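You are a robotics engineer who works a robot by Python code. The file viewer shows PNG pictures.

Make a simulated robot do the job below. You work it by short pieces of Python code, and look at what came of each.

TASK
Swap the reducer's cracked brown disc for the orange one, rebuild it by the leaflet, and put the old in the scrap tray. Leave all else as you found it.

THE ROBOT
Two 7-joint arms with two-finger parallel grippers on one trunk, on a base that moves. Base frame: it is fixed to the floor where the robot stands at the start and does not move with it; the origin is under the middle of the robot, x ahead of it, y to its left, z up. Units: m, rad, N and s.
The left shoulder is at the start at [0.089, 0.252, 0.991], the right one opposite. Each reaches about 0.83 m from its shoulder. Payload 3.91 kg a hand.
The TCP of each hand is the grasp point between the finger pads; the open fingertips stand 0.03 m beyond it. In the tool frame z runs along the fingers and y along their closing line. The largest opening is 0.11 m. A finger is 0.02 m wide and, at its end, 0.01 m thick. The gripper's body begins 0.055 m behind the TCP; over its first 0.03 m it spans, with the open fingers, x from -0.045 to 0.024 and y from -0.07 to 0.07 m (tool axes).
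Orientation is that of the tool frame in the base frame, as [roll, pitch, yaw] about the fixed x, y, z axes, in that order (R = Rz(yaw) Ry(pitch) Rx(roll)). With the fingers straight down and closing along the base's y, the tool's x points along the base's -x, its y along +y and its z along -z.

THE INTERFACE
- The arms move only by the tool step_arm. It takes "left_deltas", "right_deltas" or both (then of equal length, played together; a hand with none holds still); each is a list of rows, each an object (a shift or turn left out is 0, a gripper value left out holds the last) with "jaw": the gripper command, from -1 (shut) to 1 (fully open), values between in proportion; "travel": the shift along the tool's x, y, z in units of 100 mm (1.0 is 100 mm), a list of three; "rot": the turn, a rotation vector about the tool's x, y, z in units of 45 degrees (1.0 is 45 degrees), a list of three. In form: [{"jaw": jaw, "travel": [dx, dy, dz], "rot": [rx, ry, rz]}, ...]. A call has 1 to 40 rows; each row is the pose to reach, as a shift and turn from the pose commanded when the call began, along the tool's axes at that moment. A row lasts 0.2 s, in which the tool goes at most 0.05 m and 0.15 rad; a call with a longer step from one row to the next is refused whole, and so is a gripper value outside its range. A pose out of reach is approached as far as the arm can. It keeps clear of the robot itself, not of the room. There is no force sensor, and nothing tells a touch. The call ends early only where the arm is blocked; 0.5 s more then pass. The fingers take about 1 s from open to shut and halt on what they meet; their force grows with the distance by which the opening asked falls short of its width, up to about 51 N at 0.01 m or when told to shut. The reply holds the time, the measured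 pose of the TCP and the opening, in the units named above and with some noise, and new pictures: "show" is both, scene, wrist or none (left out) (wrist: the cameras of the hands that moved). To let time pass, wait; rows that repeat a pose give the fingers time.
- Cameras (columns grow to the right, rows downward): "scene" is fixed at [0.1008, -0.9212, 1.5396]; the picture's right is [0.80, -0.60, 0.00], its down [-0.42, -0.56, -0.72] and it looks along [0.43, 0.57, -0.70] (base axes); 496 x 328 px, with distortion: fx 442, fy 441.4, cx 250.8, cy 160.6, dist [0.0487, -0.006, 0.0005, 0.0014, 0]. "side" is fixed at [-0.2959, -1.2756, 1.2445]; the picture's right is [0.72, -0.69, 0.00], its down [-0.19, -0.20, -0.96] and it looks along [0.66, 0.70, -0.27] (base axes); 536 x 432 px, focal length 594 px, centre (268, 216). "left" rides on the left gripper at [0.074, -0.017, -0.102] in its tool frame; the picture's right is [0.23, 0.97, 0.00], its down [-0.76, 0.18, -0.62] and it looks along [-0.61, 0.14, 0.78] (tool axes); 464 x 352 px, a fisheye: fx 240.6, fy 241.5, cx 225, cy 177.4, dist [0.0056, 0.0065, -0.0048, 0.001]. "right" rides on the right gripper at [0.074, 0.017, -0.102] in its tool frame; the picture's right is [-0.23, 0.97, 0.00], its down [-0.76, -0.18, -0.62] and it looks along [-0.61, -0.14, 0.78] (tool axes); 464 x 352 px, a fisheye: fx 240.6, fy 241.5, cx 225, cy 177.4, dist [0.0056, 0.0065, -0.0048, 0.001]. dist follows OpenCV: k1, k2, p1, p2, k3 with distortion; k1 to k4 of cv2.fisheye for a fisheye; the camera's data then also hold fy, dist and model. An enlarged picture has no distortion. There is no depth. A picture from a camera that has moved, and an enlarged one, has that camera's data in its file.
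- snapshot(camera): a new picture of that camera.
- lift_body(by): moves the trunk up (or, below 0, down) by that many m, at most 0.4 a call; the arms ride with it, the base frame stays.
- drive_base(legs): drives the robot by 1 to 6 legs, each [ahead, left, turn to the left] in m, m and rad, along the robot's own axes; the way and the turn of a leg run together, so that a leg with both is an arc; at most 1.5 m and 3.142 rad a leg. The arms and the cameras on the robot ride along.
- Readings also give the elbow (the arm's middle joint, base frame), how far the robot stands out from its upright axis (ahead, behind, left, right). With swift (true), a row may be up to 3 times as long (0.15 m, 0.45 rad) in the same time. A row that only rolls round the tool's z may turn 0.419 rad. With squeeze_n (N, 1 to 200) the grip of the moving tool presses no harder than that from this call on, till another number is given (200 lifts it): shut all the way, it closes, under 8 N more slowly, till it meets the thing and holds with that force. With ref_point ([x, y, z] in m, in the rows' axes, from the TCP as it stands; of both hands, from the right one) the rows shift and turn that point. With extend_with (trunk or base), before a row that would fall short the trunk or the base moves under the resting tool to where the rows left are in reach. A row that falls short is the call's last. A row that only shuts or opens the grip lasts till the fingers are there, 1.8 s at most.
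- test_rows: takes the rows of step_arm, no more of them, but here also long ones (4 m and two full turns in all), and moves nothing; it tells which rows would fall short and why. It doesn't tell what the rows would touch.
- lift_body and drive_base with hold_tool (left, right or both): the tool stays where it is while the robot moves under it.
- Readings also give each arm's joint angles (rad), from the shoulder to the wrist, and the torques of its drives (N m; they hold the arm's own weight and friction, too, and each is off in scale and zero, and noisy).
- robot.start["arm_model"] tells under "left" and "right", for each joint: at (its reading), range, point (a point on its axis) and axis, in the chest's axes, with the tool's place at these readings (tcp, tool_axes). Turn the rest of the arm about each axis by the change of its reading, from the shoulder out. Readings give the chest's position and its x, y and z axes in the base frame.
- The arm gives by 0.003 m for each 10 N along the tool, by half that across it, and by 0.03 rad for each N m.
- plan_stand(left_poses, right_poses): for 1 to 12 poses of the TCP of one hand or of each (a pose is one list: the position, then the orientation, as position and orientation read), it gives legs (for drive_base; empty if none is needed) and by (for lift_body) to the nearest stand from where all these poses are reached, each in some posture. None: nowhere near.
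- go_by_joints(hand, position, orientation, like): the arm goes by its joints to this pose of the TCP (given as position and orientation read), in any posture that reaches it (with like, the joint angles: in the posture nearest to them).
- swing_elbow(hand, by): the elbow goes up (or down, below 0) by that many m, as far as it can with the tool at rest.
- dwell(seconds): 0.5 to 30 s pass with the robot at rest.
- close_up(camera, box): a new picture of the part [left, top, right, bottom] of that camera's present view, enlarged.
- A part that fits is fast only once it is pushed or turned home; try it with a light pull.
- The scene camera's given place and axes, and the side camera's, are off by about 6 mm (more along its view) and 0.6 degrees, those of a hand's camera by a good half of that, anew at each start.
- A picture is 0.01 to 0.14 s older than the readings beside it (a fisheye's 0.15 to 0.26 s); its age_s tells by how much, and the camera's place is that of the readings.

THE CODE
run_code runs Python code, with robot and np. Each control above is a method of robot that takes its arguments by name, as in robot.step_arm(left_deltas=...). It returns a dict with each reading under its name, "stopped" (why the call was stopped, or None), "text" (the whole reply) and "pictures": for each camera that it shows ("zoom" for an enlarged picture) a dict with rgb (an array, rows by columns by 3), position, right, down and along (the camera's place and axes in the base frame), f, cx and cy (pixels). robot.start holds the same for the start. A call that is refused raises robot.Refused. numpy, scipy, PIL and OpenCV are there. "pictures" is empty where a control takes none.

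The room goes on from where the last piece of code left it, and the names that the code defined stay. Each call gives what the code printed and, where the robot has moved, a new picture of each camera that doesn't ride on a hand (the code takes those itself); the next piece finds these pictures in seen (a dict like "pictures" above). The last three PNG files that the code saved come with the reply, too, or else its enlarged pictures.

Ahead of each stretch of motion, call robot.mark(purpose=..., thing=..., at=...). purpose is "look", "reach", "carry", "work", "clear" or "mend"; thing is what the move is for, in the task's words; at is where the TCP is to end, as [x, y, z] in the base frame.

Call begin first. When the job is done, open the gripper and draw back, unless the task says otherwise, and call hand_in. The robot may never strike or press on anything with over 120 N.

Request:
begin()

```text
The code runs in /workdir/runs/start0.
time_s: 0.0
left_position: [0.424, -0.0844, 1.0734]
left_orientation: [3.14, 0.0, -3.141]
left_opening: 0.1099
left_joint angles: [2.616, -0.098, -1.194, 1.288, -1.237, 1.983, -1.606]
left_joint torques: [15.58, 1.55, 5.76, -2.97, -0.14, 0.07, -0.07]
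left_elbow: [0.3842, 0.1924, 1.1336]
right_position: [0.2816, -0.4129, 1.052]
right_orientation: [3.139, 0.002, -3.14]
right_opening: 0.1099
right_joint angles: [1.241, 2.224, -0.073, 2.164, 2.367, -1.726, 0.426]
right_joint torques: [0.76, 12.82, 5.59, -3.63, 0.14, -0.15, -0.08]
right_elbow: [-0.0022, -0.5177, 1.1741]
trunk travel left (down, up): [-0.25, 0.264]
robot x, y, heading: [-0.0007, 0.0008, 0.0]
stands out: [0.478, 0.321, 0.312, 0.597]
chest position: [0.073, 0.0009, 1.003]
chest axes: [[0.8068, 0.0, -0.5908], [0.0, 1.0, 0.0], [0.5908, 0.0, 0.8068]]
at 0 s; pictures: scene, side
```

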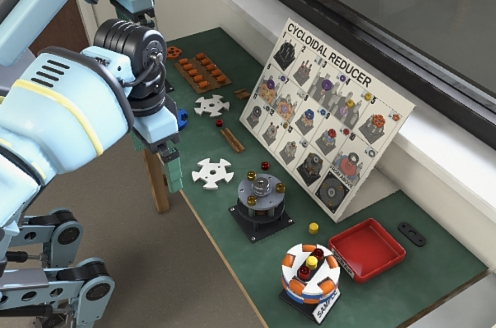

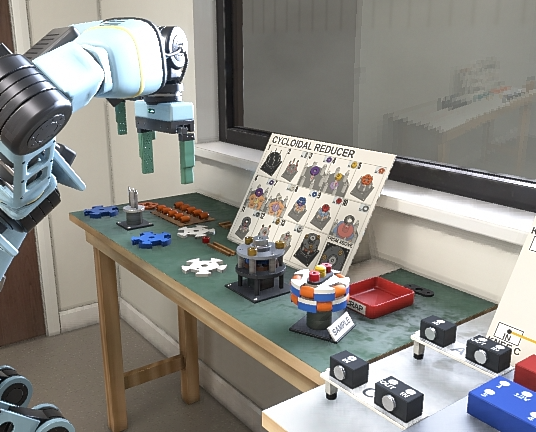

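```python
print(robot.start.keys())
from PIL import Image
import cv2
def save(p, name):
    Image.fromarray(p['rgb']).save(name)
r=robot.close_up(camera='scene', box=[235,10,425,230]); print(r['text']); save(r['pictures']['zoom'],'z1.png')
r=robot.close_up(camera='side', box=[220,125,405,290]); save(r['pictures']['zoom'],'z2.png')
r=robot.close_up(camera='scene', box=[210,145,330,250]); save(r['pictures']['zoom'],'z3.png')
print(r['pictures']['zoom']['rgb'].shape)
```

```text
dict_keys(['stopped', 'text', 'time_s', 'left_position', 'left_orientation', 'left_opening', 'left_joint angles', 'left_joint torques', 'left_elbow', 'right_position', 'right_orientation', 'right_opening', 'right_joint angles', 'right_joint torques', 'right_elbow', 'trunk travel left (down, up)', 'robot x, y, heading', 'stands out', 'chest position', 'chest axes', 'pictures', 'arm_model'])
1.48 times; it has an f, cx and cy of its own
(324, 496, 3)
at 0 s; pictures: z1.png, z2.png, z3.png
```

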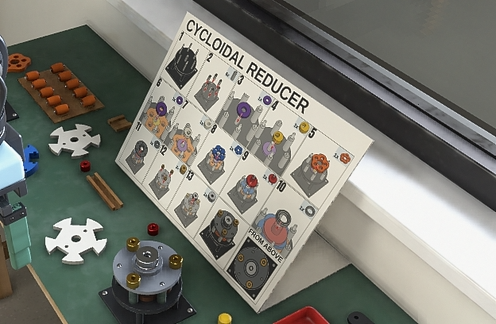

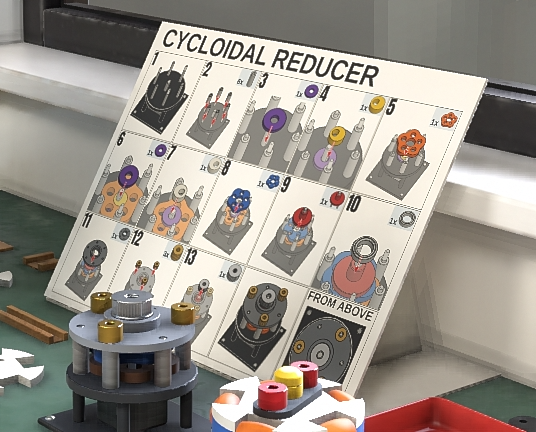

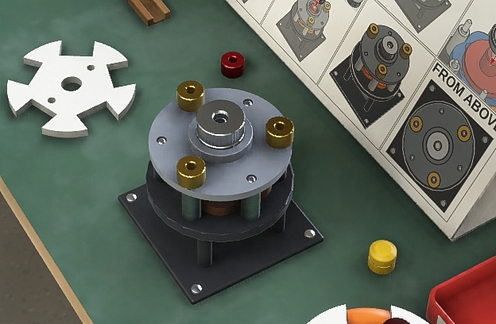

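```python
def zoom(cam, box, name, k=2):
    r=robot.close_up(camera=cam, box=box)
    p=r['pictures']['zoom']
    im=Image.fromarray(p['rgb'])
    im=im.resize((im.width*k, im.height*k), Image.LANCZOS)
    im.save(name)
    return p
zoom('side',[255,140,335,200],'z1.png')
zoom('side',[315,145,395,205],'z2.png')
zoom('side',[240,172,320,232],'z3.png')
```

```text
at 0 s; pictures: z1.png, z2.png, z3.png
```

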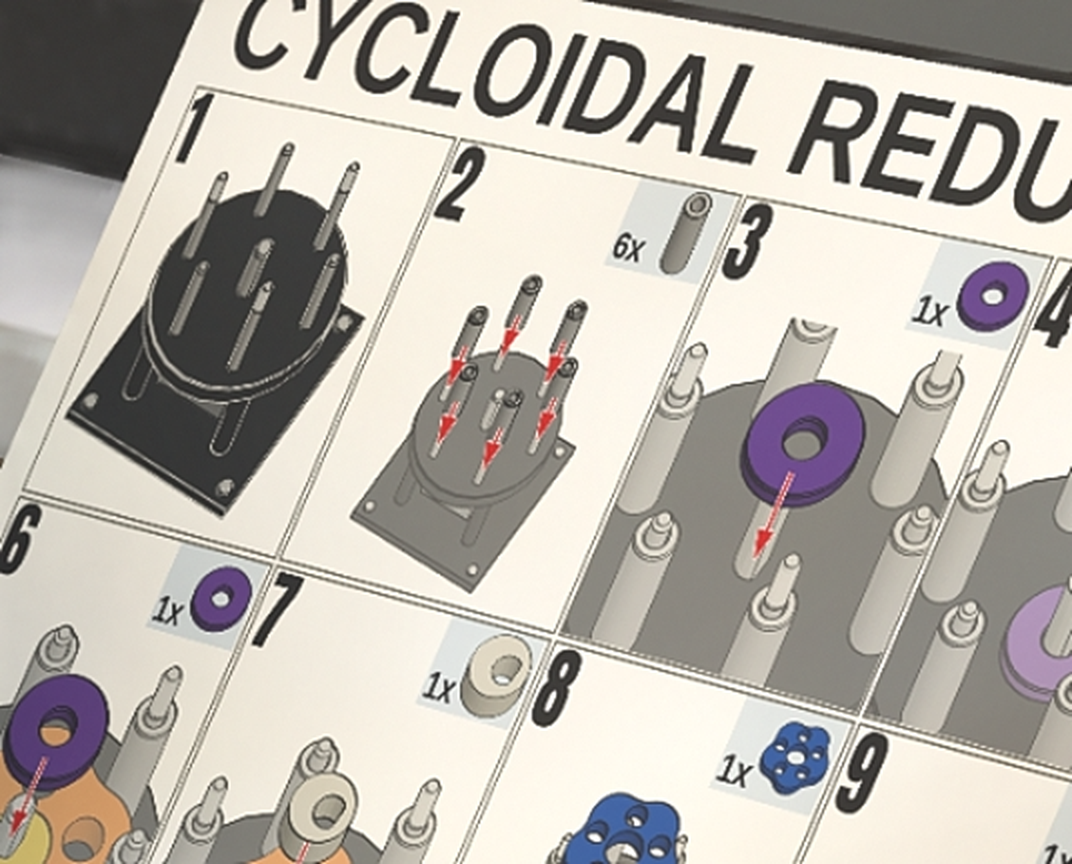

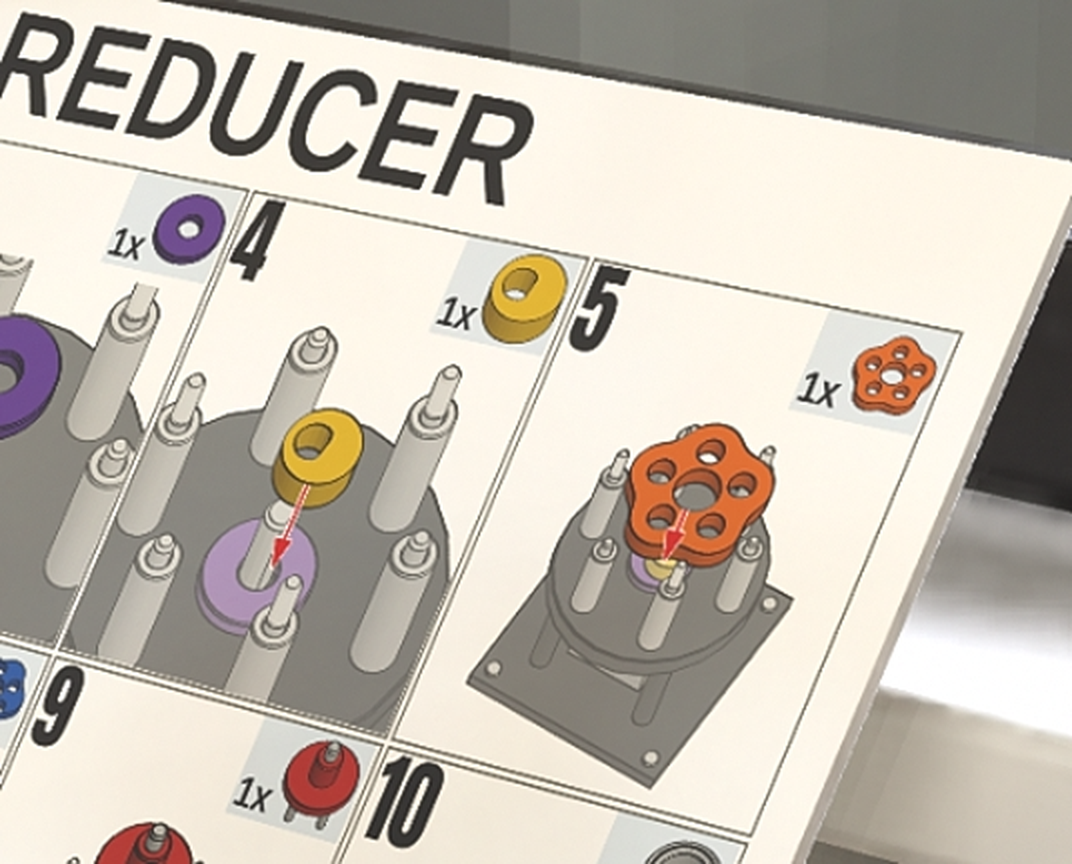

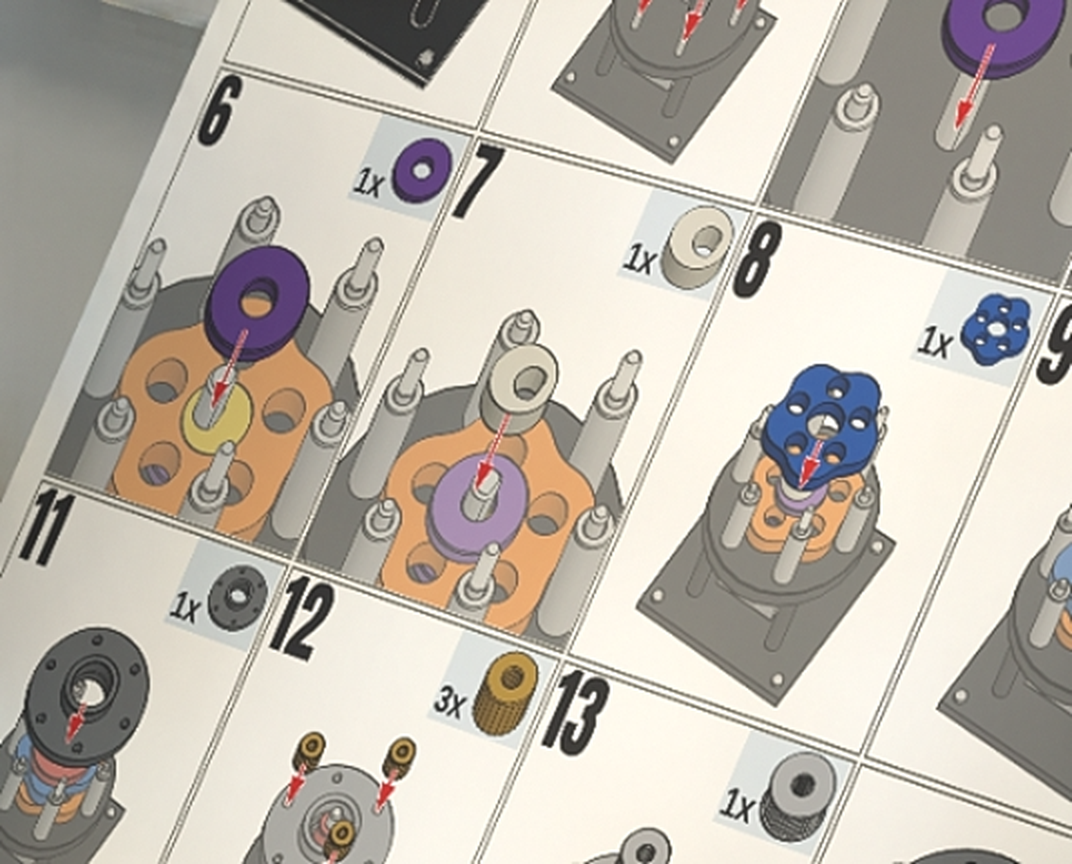

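```python
zoom('side',[295,180,375,240],'z1.png')
zoom('side',[225,200,305,260],'z2.png')
zoom('side',[280,215,360,275],'z3.png')
```

```text
at 0 s; pictures: z1.png, z2.png, z3.png
```

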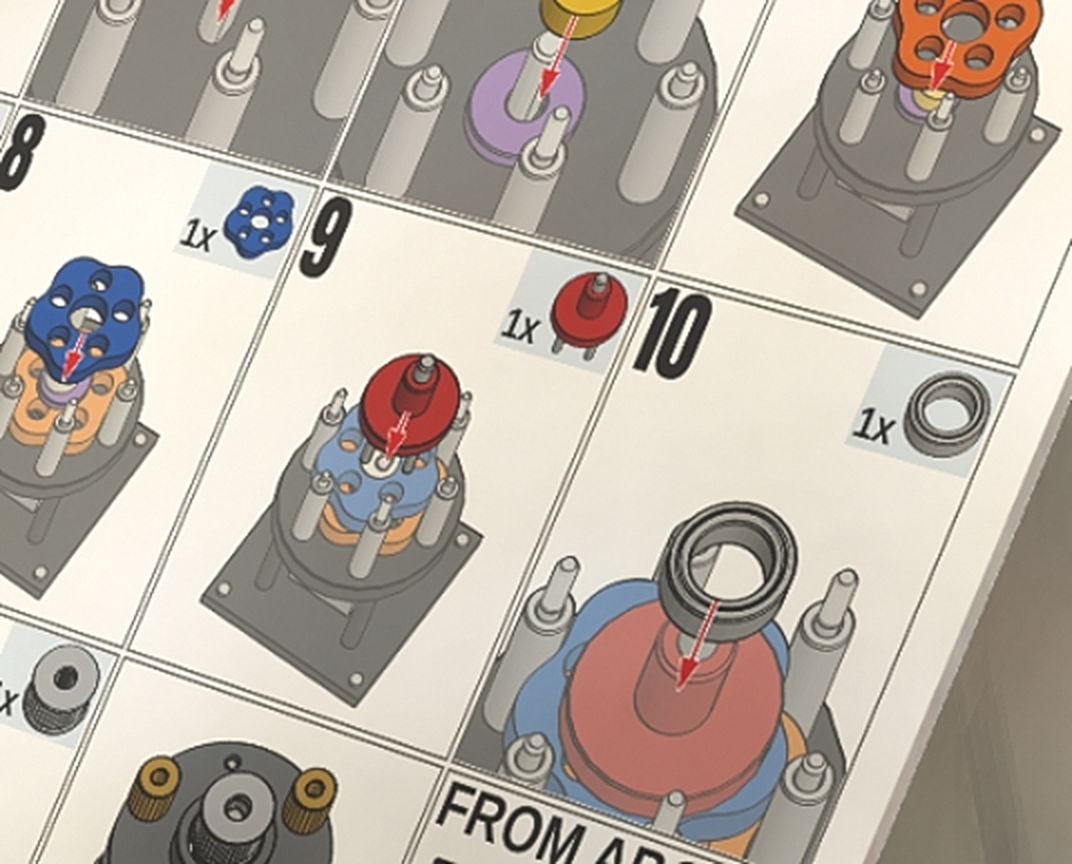

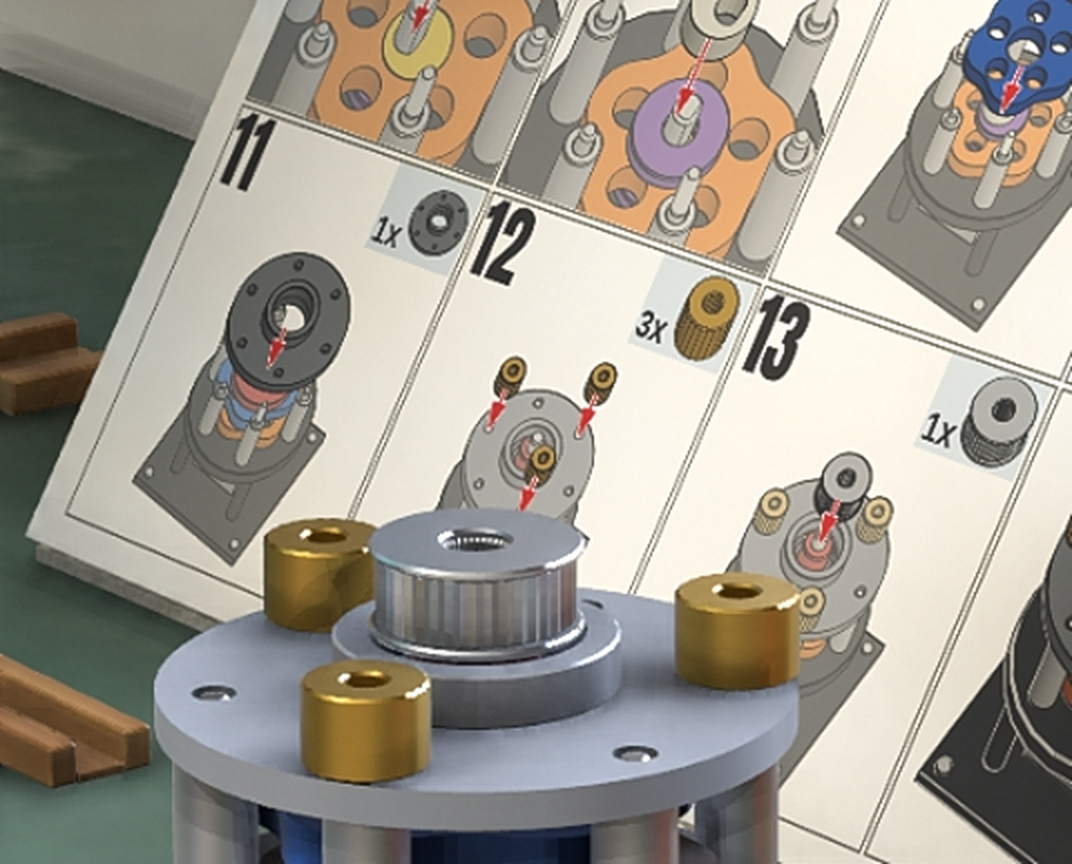

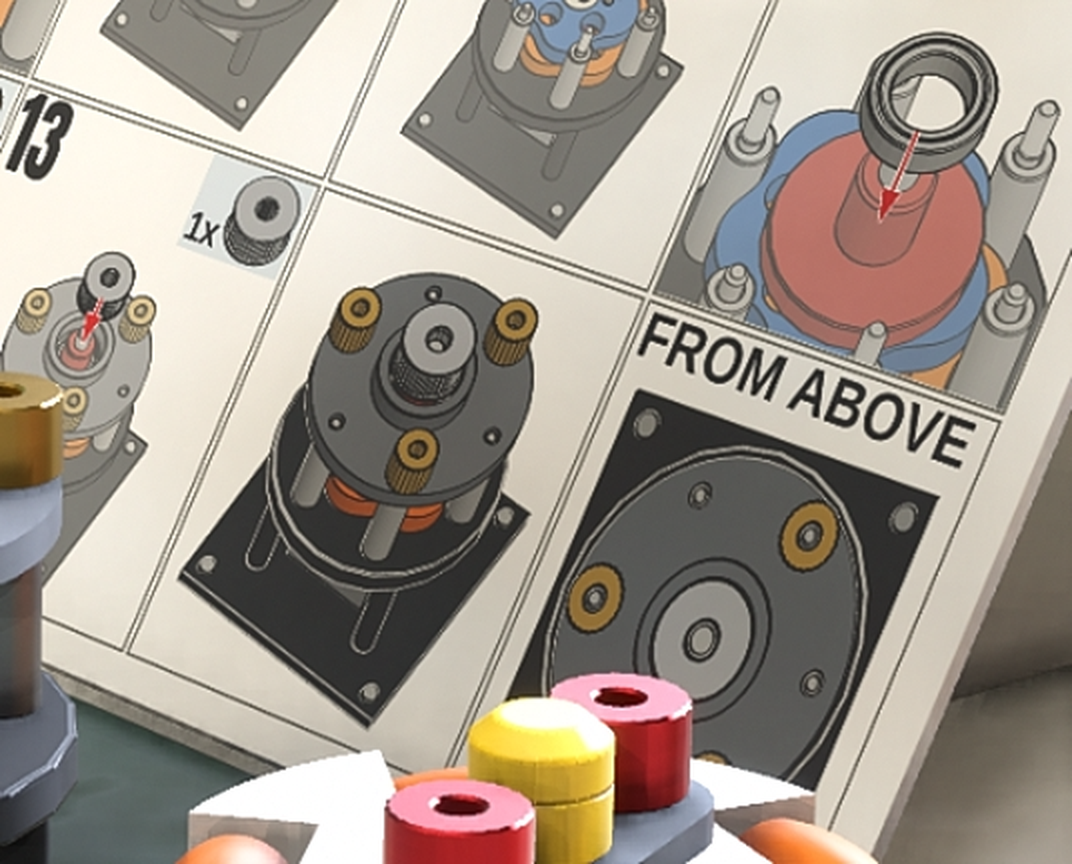

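```python
zoom('side',[222,232,302,304],'z1.png')
zoom('scene',[222,165,304,245],'z2.png')
zoom('scene',[150,30,270,130],'z3.png')
```

```text
at 0 s; pictures: z1.png, z2.png, z3.png
```

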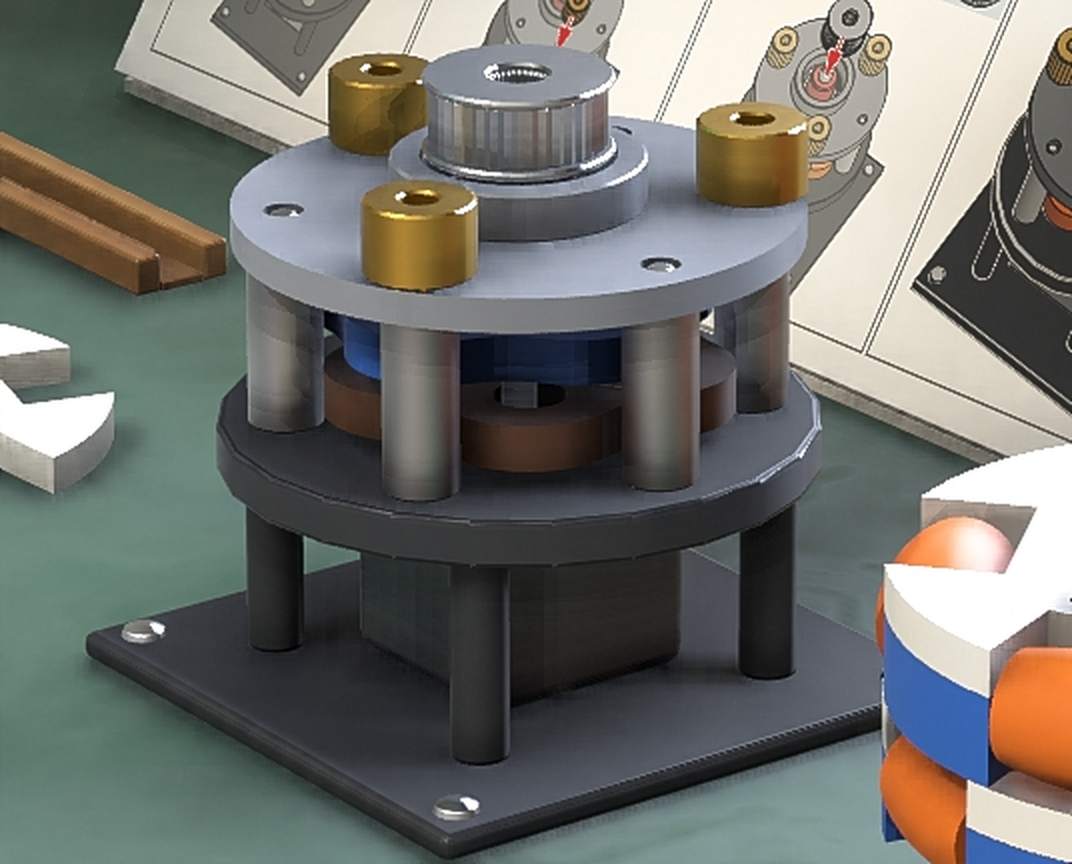

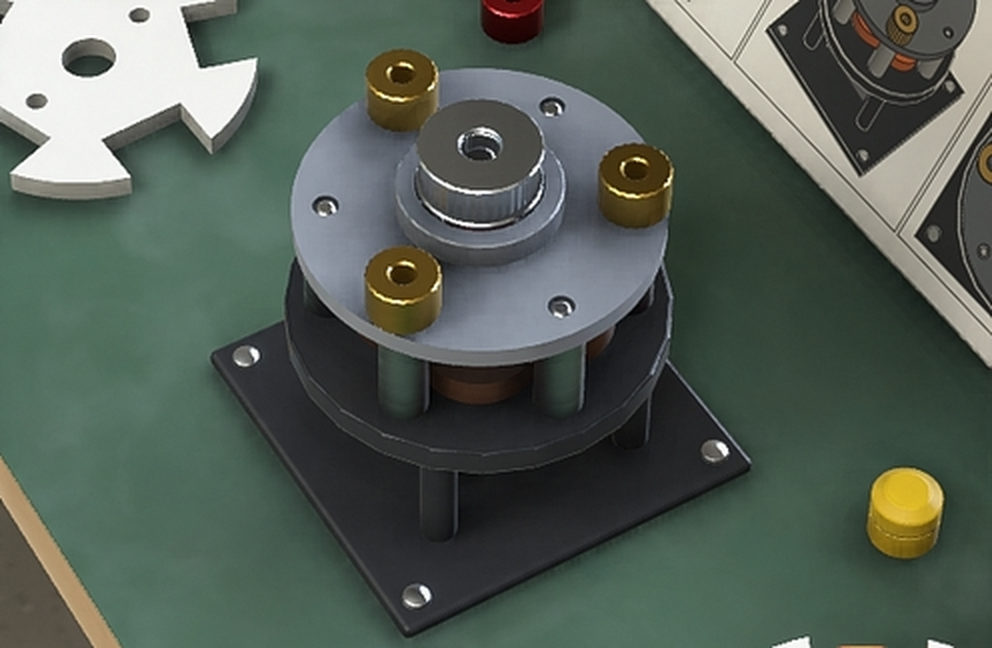

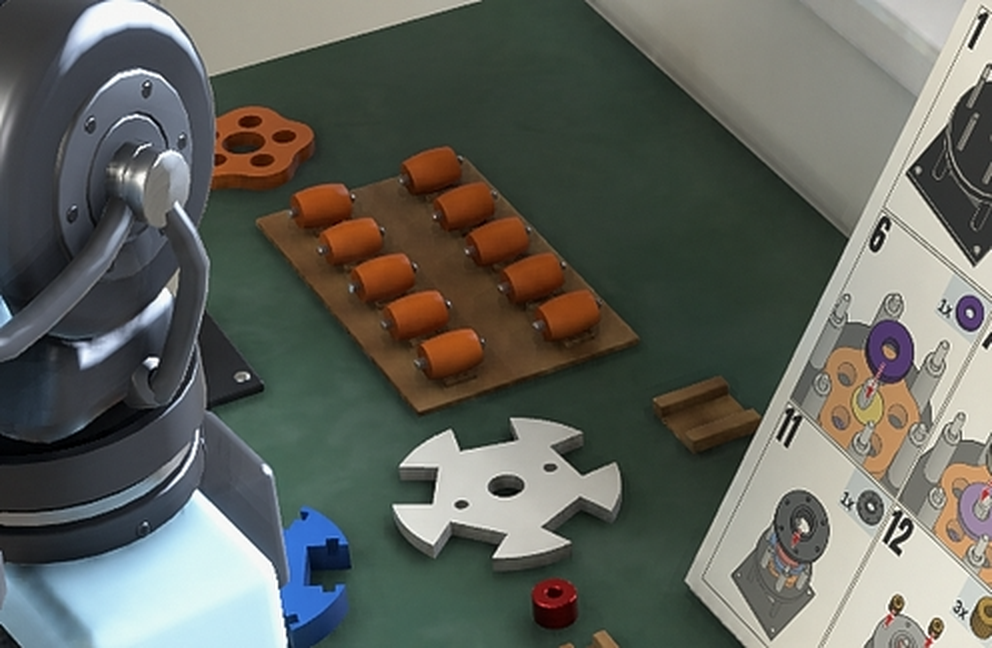

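```python
zoom('side',[70,175,240,290],'z1.png')
zoom('scene',[270,200,440,328],'z2.png')
zoom('scene',[170,100,290,200],'z3.png')
```

```text
at 0 s; pictures: z1.png, z2.png, z3.png
```

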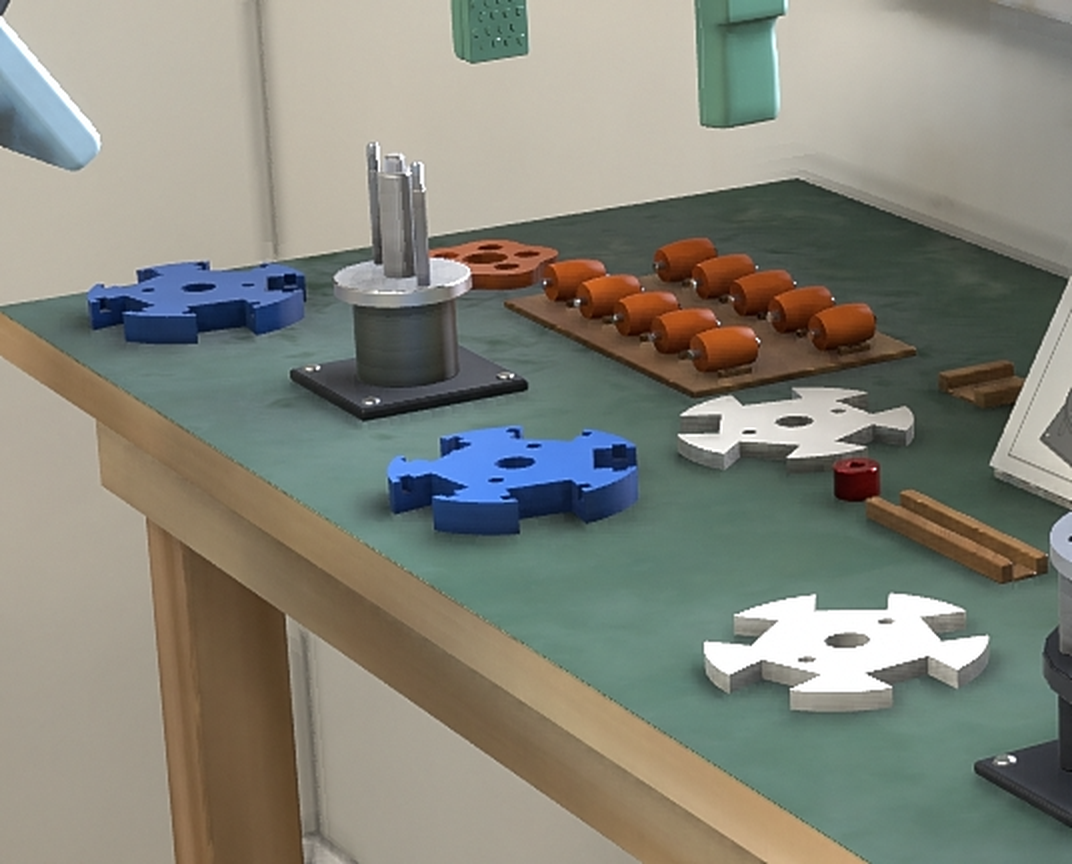

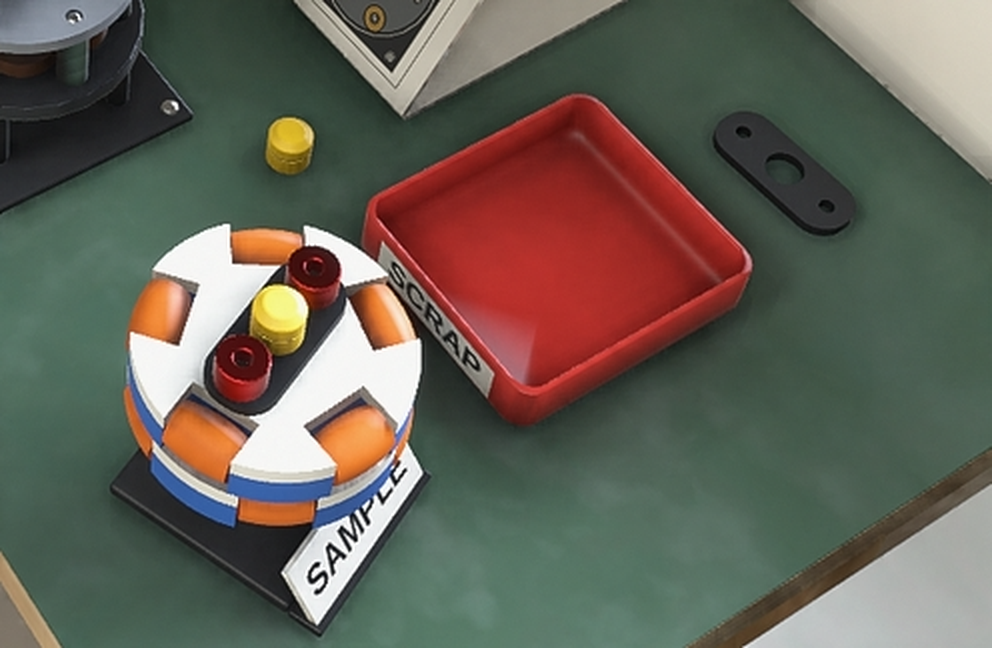

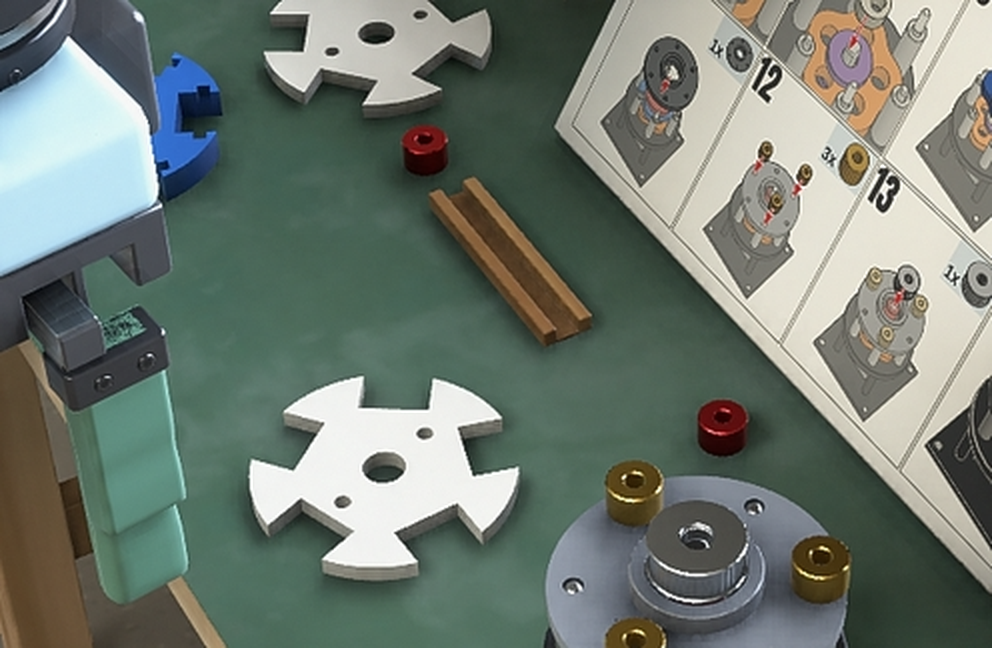

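```python
rl=robot.snapshot(camera='left'); rr=robot.snapshot(camera='right')
print(rl['text']); print({k:v for k,v in rl['pictures']['left'].items() if k!='rgb'})
print({k:v for k,v in robot.start['pictures']['scene'].items() if k!='rgb'})
print({k:v for k,v in robot.start['pictures']['side'].items() if k!='rgb'})
def up(p,name,k=2):
    im=Image.fromarray(p['rgb']); im.resize((im.width*k, im.height*k), Image.LANCZOS).save(name)
up(rl['pictures']['left'],'z1.png'); up(rr['pictures']['right'],'z2.png')
print(robot.start['arm_model'])
print([m for m in dir(robot) if not m.startswith('_')])
```

```text
taken
{'position': array([ 0.3508, -0.1031,  1.178 ]), 'right': array([-0.2265,  0.974 , -0.001 ]), 'down': array([0.7616, 0.1778, 0.6232]), 'along': array([ 0.6073,  0.1404, -0.7821]), 'f': 240.6, 'cx': 225.0, 'cy': 177.4, 'fy': 241.5, 'dist': array([ 0.0056,  0.0065, -0.0048,  0.001 ]), 'model': 'fisheye', 'age_s': 0.182}
{'position': array([ 0.1008, -0.9212,  1.5396]), 'right': array([ 0.8, -0.6,  0. ]), 'down': array([-0.4177, -0.5568, -0.718 ]), 'along': array([ 0.4308,  0.5743, -0.6961]), 'f': 442.0, 'cx': 250.8, 'cy': 160.6, 'fy': 441.4, 'dist': array([ 0.0487, -0.006 ,  0.0005,  0.0014,  0.    ]), 'model': 'radial', 'age_s': 0.111}
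{'position': array([-0.2959, -1.2756,  1.2445]), 'right': array([ 0.7249, -0.6888,  0.    ]), 'down': array([-0.1868, -0.1966, -0.9625]), 'along': array([ 0.663 ,  0.6978, -0.2712]), 'f': 593.5, 'cx': 268.0, 'cy': 216.0, 'age_s': 0.111}
{'left': {'at': [2.61642, -0.09844, -1.19346, 1.28875, -1.23709, 1.98234, -1.60483], 'range': [[-1.15192, 2.96706], [-0.40143, 2.56563], [-2.56563, 2.56563], [0.03491, 2.51327], [-2.86234, 2.86234], [-2.00713, 2.00713], [-3.00197, 3.00197]], 'point': [[0.02, 0.182, 0.0], [0.02, 0.252, 0.0], [0.0698, 0.2422, 0.086], [0.1751, 0.1916, 0.2897], [0.1718, 0.1064, 0.3472], [0.1277, -0.0849, 0.4185], [0.1602, -0.0849, 0.3741]], 'axis': [[0.0, -1.0, 0.0], [-0.8652, 0.0, 0.5014], [-0.499, 0.0982, -0.861], [0.7862, -0.3666, -0.4975], [0.2112, 0.9159, -0.3412], [0.8063, 0.0341, 0.5906], [-0.5909, 0.0001, 0.8067]], 'slides': [False, False, False, False, False, False, False], 'tcp': [0.2399, -0.0849, 0.2652], 'tool_axes': [[-0.8067, 0.0, -0.5909], [0.0, 1.0, -0.0001], [0.5909, -0.0001, -0.8067]]}, 'right': {'at': [1.24075, 2.22337, -0.07278, 2.16368, 2.36632, -1.72543, 0.42534], 'range': [[-1.15192, 2.96706], [-0.40143, 2.56563], [-2.56563, 2.56563], [0.03491, 2.51327], [-2.86234, 2.86234], [-2.00713, 2.00713], [-3.00197, 3.00197]], 'point': [[0.02, -0.182, 0.0], [0.02, -0.252, 0.0], [-0.0374, -0.3313, 0.0196], [-0.1598, -0.5177, 0.0932], [-0.1054, -0.4982, 0.1782], [0.0271, -0.4131, 0.3155], [0.0596, -0.4131, 0.2711]], 'axis': [[0.0, -1.0, 0.0], [-0.3241, 0.0, -0.946], [-0.5745, -0.7945, 0.1968], [-0.7261, 0.6056, 0.3257], [0.6344, 0.4073, 0.657], [0.3329, -0.911, 0.2432], [0.5916, 0.001, -0.8062]], 'slides': [False, False, False, False, False, False, False], 'tcp': [0.1395, -0.413, 0.1623], 'tool_axes': [[-0.8062, 0.0003, -0.5916], [-0.0003, 1.0, 0.0009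], [0.5916, 0.001, -0.8062]]}}
['Refused', 'start']
at 0 s; pictures: z1.png, z2.png
```

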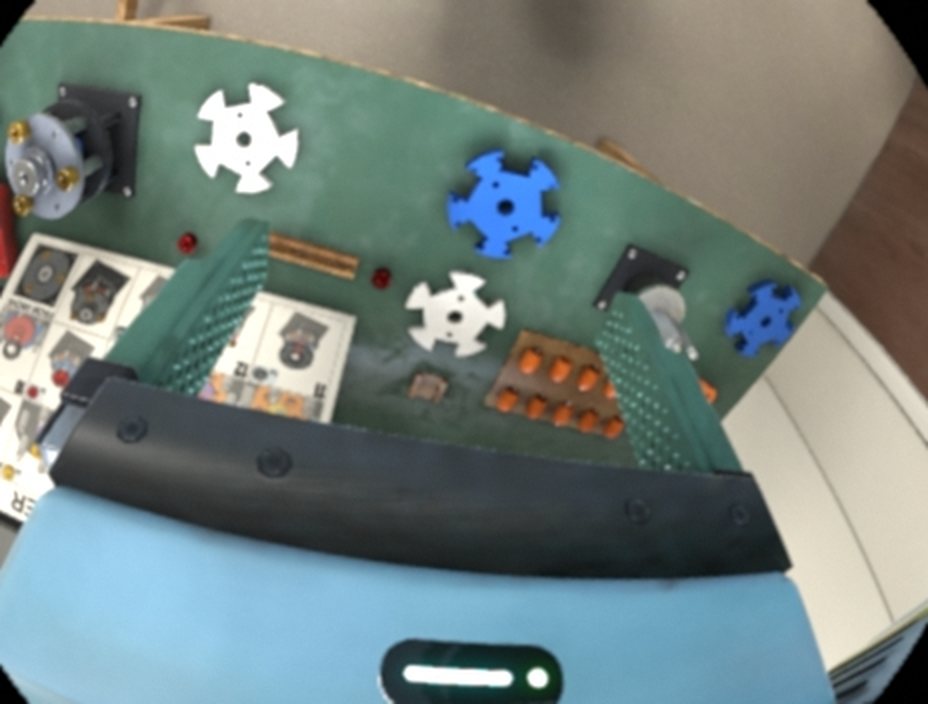

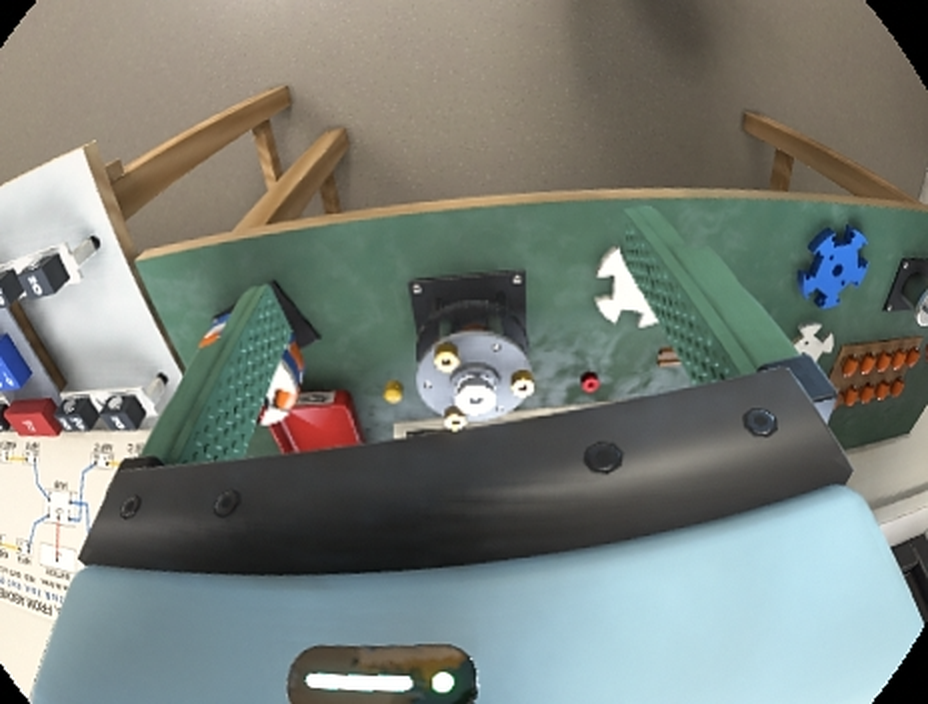

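```python
import pickle, os
from scipy.spatial.transform import Rotation as Rot
from scipy.optimize import least_squares
from PIL import ImageDraw
np.set_printoptions(precision=4, suppress=True, linewidth=150)
def camR(p): return np.array([p['right'],p['down'],p['along']])
def proj(p,X):
    X=np.atleast_2d(np.array(X,float)); c=(X-p['position'])@camR(p).T
    fy=p.get('fy',p['f'])
    m=p.get('model')
    if m=='fisheye':
        r=np.hypot(c[:,0],c[:,1]); th=np.arctan2(r,c[:,2]); k=p['dist']
        td=th*(1+k[0]*th**2+k[1]*th**4+k[2]*th**6+k[3]*th**8)
        x=c[:,0]/r*td; y=c[:,1]/r*td
    else:
        x=c[:,0]/c[:,2]; y=c[:,1]/c[:,2]
        if m=='radial':
            k1,k2,p1,p2,k3=p['dist']; r2=x*x+y*y; g=1+k1*r2+k2*r2**2+k3*r2**3
            x,y=x*g+2*p1*x*y+p2*(r2+2*x*x), y*g+p1*(r2+2*y*y)+2*p2*x*y
    return np.c_[p['f']*x+p['cx'],fy*y+p['cy']]
def ray(p,uv):
    fy=p.get('fy',p['f']); m=p.get('model')
    K=np.array([[p['f'],0,p['cx']],[0,fy,p['cy']],[0,0,1.]])
    pt=np.array(uv,float).reshape(1,1,2)
    if m=='fisheye': x,y=cv2.fisheye.undistortPoints(pt,K,np.array(p['dist'])).ravel()
    elif m=='radial': x,y=cv2.undistortPoints(pt,K,np.array(p['dist'])).ravel()
    else: x,y=(uv[0]-p['cx'])/p['f'],(uv[1]-p['cy'])/fy
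    d=camR(p).T@np.array([x,y,1.]); return d/np.linalg.norm(d)
def onz(p,uv,z):
    d=ray(p,uv); return p['position']+d*(z-p['position'][2])/d[2]
def tri(obs):
    A=np.zeros((3,3)); b=np.zeros(3)
    for p,uv in obs:
        d=ray(p,uv); M=np.eye(3)-np.outer(d,d); A+=M; b+=M@p['position']
    X=np.linalg.solve(A,b)
    return X,[round(1000*np.linalg.norm(np.cross(X-p['position'],ray(p,uv))),1) for p,uv in obs]
def scaled(p,k):
    q=dict(p); im=Image.fromarray(p['rgb']); q['rgb']=np.array(im.resize((im.width*k,im.height*k),Image.LANCZOS))
    q['f']=p['f']*k; q['cx']=(p['cx']+.5)*k-.5; q['cy']=(p['cy']+.5)*k-.5
    if 'fy' in p: q['fy']=p['fy']*k
    return q
def Z(cam,box,name=None,k=2):
    p=robot.close_up(camera=cam,box=[int(b) for b in box])['pictures']['zoom']
    q=scaled(p,k)
    if name: Image.fromarray(q['rgb']).save(name)
    return q
A_sc=Z('scene',[222,165,304,245],'z1.png')
A_si=Z('side',[222,232,302,304])
A_r=Z('right',[195,128,280,222],'z2.png')
A_l=Z('left',[0,35,85,120],'z3.png')
for q in (A_sc,A_si,A_r,A_l): print({k:v for k,v in q.items() if k!='rgb'},q['rgb'].shape)
```

```text
{'position': array([ 0.1008, -0.9212,  1.5396]), 'right': array([ 0.8, -0.6,  0. ]), 'down': array([-0.4177, -0.5568, -0.718 ]), 'along': array([ 0.4308,  0.5743, -0.6961]), 'f': 3588.8, 'cx': 397.5, 'cy': -35.7, 'age_s': 0.111} (648, 992, 3)
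{'position': array([-0.2959, -1.2756,  1.2445]), 'right': array([ 0.7249, -0.6888,  0.    ]), 'down': array([-0.1868, -0.1966, -0.9625]), 'along': array([ 0.663 ,  0.6978, -0.2712]), 'f': 7121.4, 'cx': 608.5, 'cy': -191.5, 'age_s': 0.111} (864, 1072, 3)
{'position': array([ 0.2076, -0.3956,  1.1531]), 'right': array([0.2277, 0.9737, 0.0017]), 'down': array([ 0.7616, -0.1792,  0.6228]), 'along': array([ 0.6068, -0.1405, -0.7824]), 'f': 2314.0, 'cx': 338.1, 'cy': 488.9, 'age_s': 0.201} (928, 928, 3)
{'position': array([ 0.3508, -0.1031,  1.178 ]), 'right': array([-0.2265,  0.974 , -0.001 ]), 'down': array([0.7616, 0.1778, 0.6232]), 'along': array([ 0.6073,  0.1404, -0.7821]), 'f': 956.4, 'cx': 1568.9, 'cy': 1089.5, 'age_s': 0.182} (928, 928, 3)
at 0 s; pictures: z1.png, z2.png, z3.png
```

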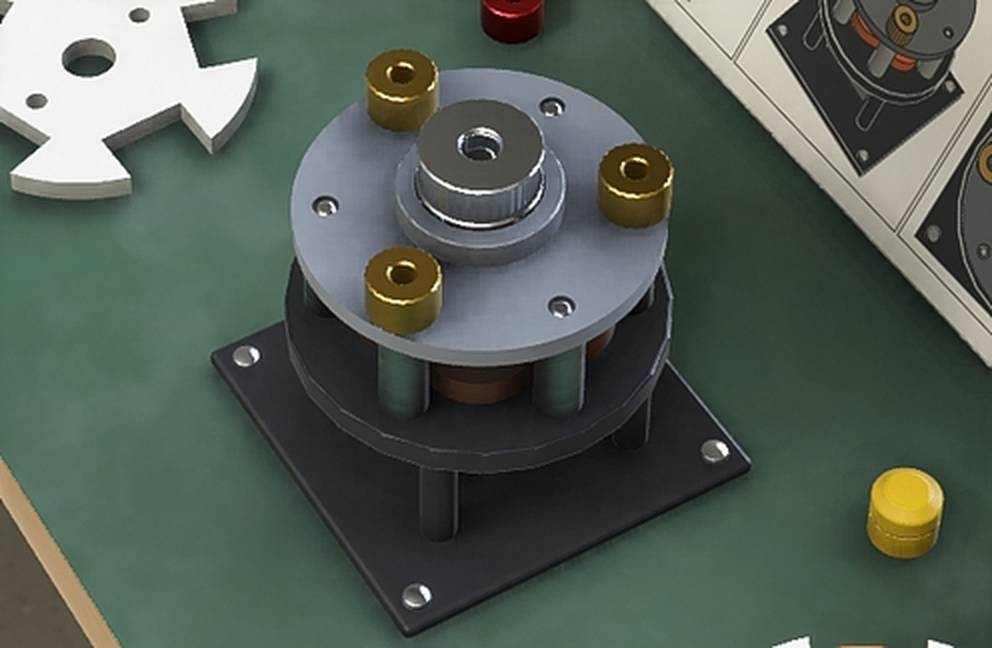

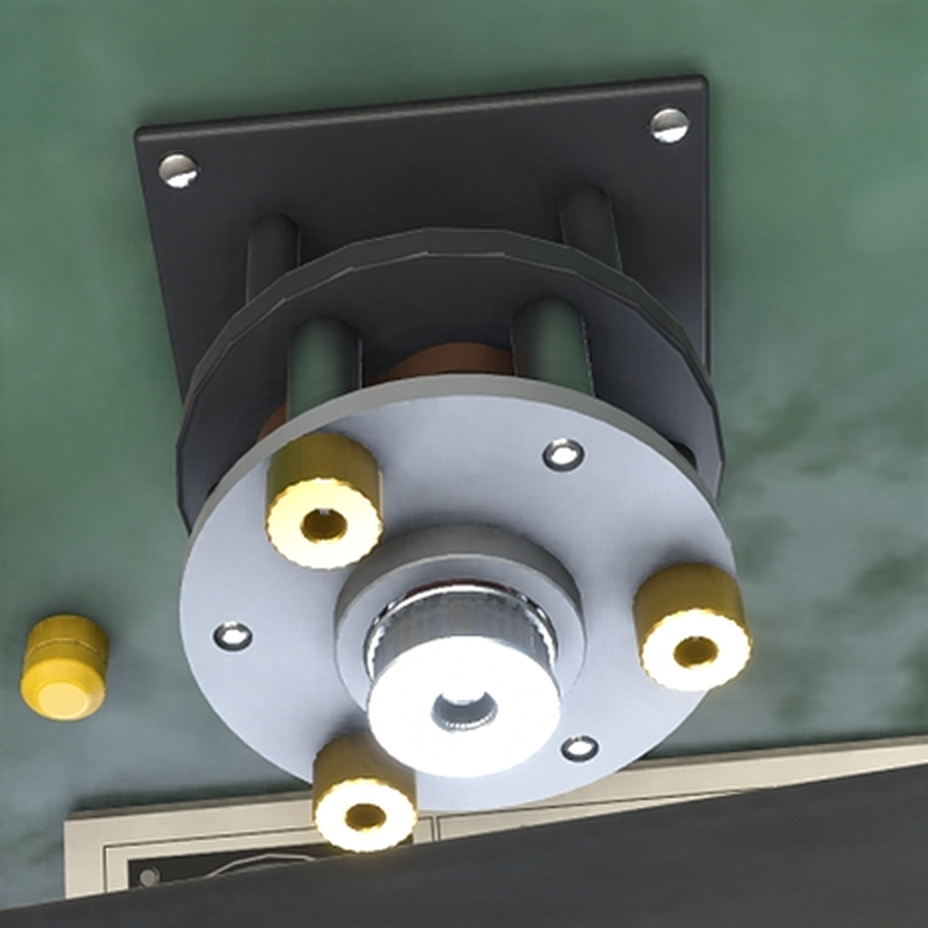

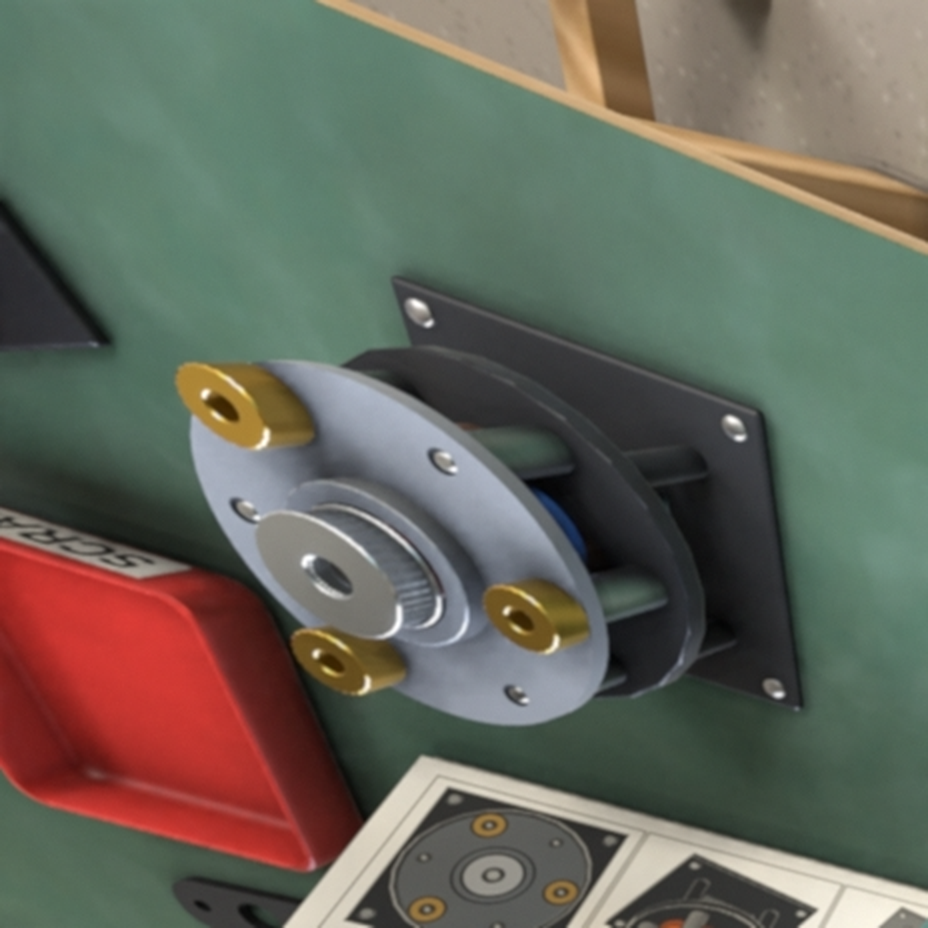

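```python
obs={
'knob':dict(sc=(479,142),si=(518,72),r=(464,709),l=(327,575)),
'nA':dict(sc=(402,272),si=(419,197),r=(324,524),l=(220,405)),
'nB':dict(sc=(401,72),si=(381,68),r=(695,652),l=(520,620)),
'nC':dict(sc=(636,167),si=(752,118),r=(365,816),l=(328,662)),
'h1':dict(sc=(325,206),si=(283,210),r=(563,454),l=(443,461)),
'h2':dict(sc=(552,106),r=(579,747),l=(517,694)),
'h3':dict(sc=(561,306),si=(661,264),r=(232,636),l=(245,510)),
'S1':dict(sc=(245,355),si=(143,630),r=(670,125),l=(734,427)),
'S2':dict(sc=(416,595),si=(456,806),r=(178,170),l=(418,312)),
}
cams=dict(sc=A_sc,si=A_si,r=A_r,l=A_l)
for n,o in obs.items():
    print(n,*tri([(cams[c],uv) for c,uv in o.items()]), tri([(cams[c],uv) for c,uv in o.items() if c in 'r l'.split()]))
B_sc=Z('scene',[150,35,205,75],'z1.png')
B_si=Z('side',[110,180,190,240],'z2.png')
B_l=Z('left',[290,110,420,230],'z3.png')
```

```text
knob [ 0.4842 -0.4359  0.8732] [np.float64(6.0), np.float64(3.2), np.float64(6.5), np.float64(0.8)] (array([ 0.4842, -0.4382,  0.8682]), [np.float64(3.2), np.float64(3.2)])
nA [ 0.4475 -0.4517  0.8634] [np.float64(6.2), np.float64(3.3), np.float64(6.8), np.float64(1.1)] (array([ 0.4472, -0.4542,  0.8581]), [np.float64(3.5), np.float64(3.5)])
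nB [ 0.4891 -0.3962  0.8635] [np.float64(6.0), np.float64(3.5), np.float64(6.3), np.float64(1.0)] (array([ 0.4891, -0.398 ,  0.8588]), [np.float64(3.3), np.float64(3.3)])
nC [ 0.5163 -0.46    0.8635] [np.float64(6.1), np.float64(3.3), np.float64(6.8), np.float64(0.8)] (array([ 0.5171, -0.463 ,  0.8577]), [np.float64(3.3), np.float64(3.3)])
h1 [ 0.4524 -0.412   0.85  ] [np.float64(6.1), np.float64(3.5), np.float64(6.6), np.float64(1.3)] (array([ 0.452 , -0.4139,  0.8451]), [np.float64(3.6), np.float64(3.6)])
h2 [ 0.5232 -0.4214  0.8471] [np.float64(5.7), np.float64(5.9), np.float64(1.3)] (array([ 0.5216, -0.4225,  0.8445]), [np.float64(3.1), np.float64(3.1)])
h3 [ 0.4796 -0.4757  0.8501] [np.float64(6.1), np.float64(3.3), np.float64(6.9), np.float64(1.2)] (array([ 0.4804, -0.4793,  0.8436]), [np.float64(3.3), np.float64(3.3)])
S1 [ 0.4432 -0.3836  0.7685] [np.float64(7.2), np.float64(3.0), np.float64(7.3), np.float64(1.3)] (array([ 0.4421, -0.385 ,  0.7633]), [np.float64(4.0), np.float64(4.0)])
S2 [ 0.432  -0.4769  0.7685] [np.float64(7.4), np.float64(3.0), np.float64(8.0), np.float64(1.7)] (array([ 0.4316, -0.4804,  0.761 ]), [np.float64(4.2), np.float64(4.2)])
at 0 s; pictures: z1.png, z2.png, z3.png
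```

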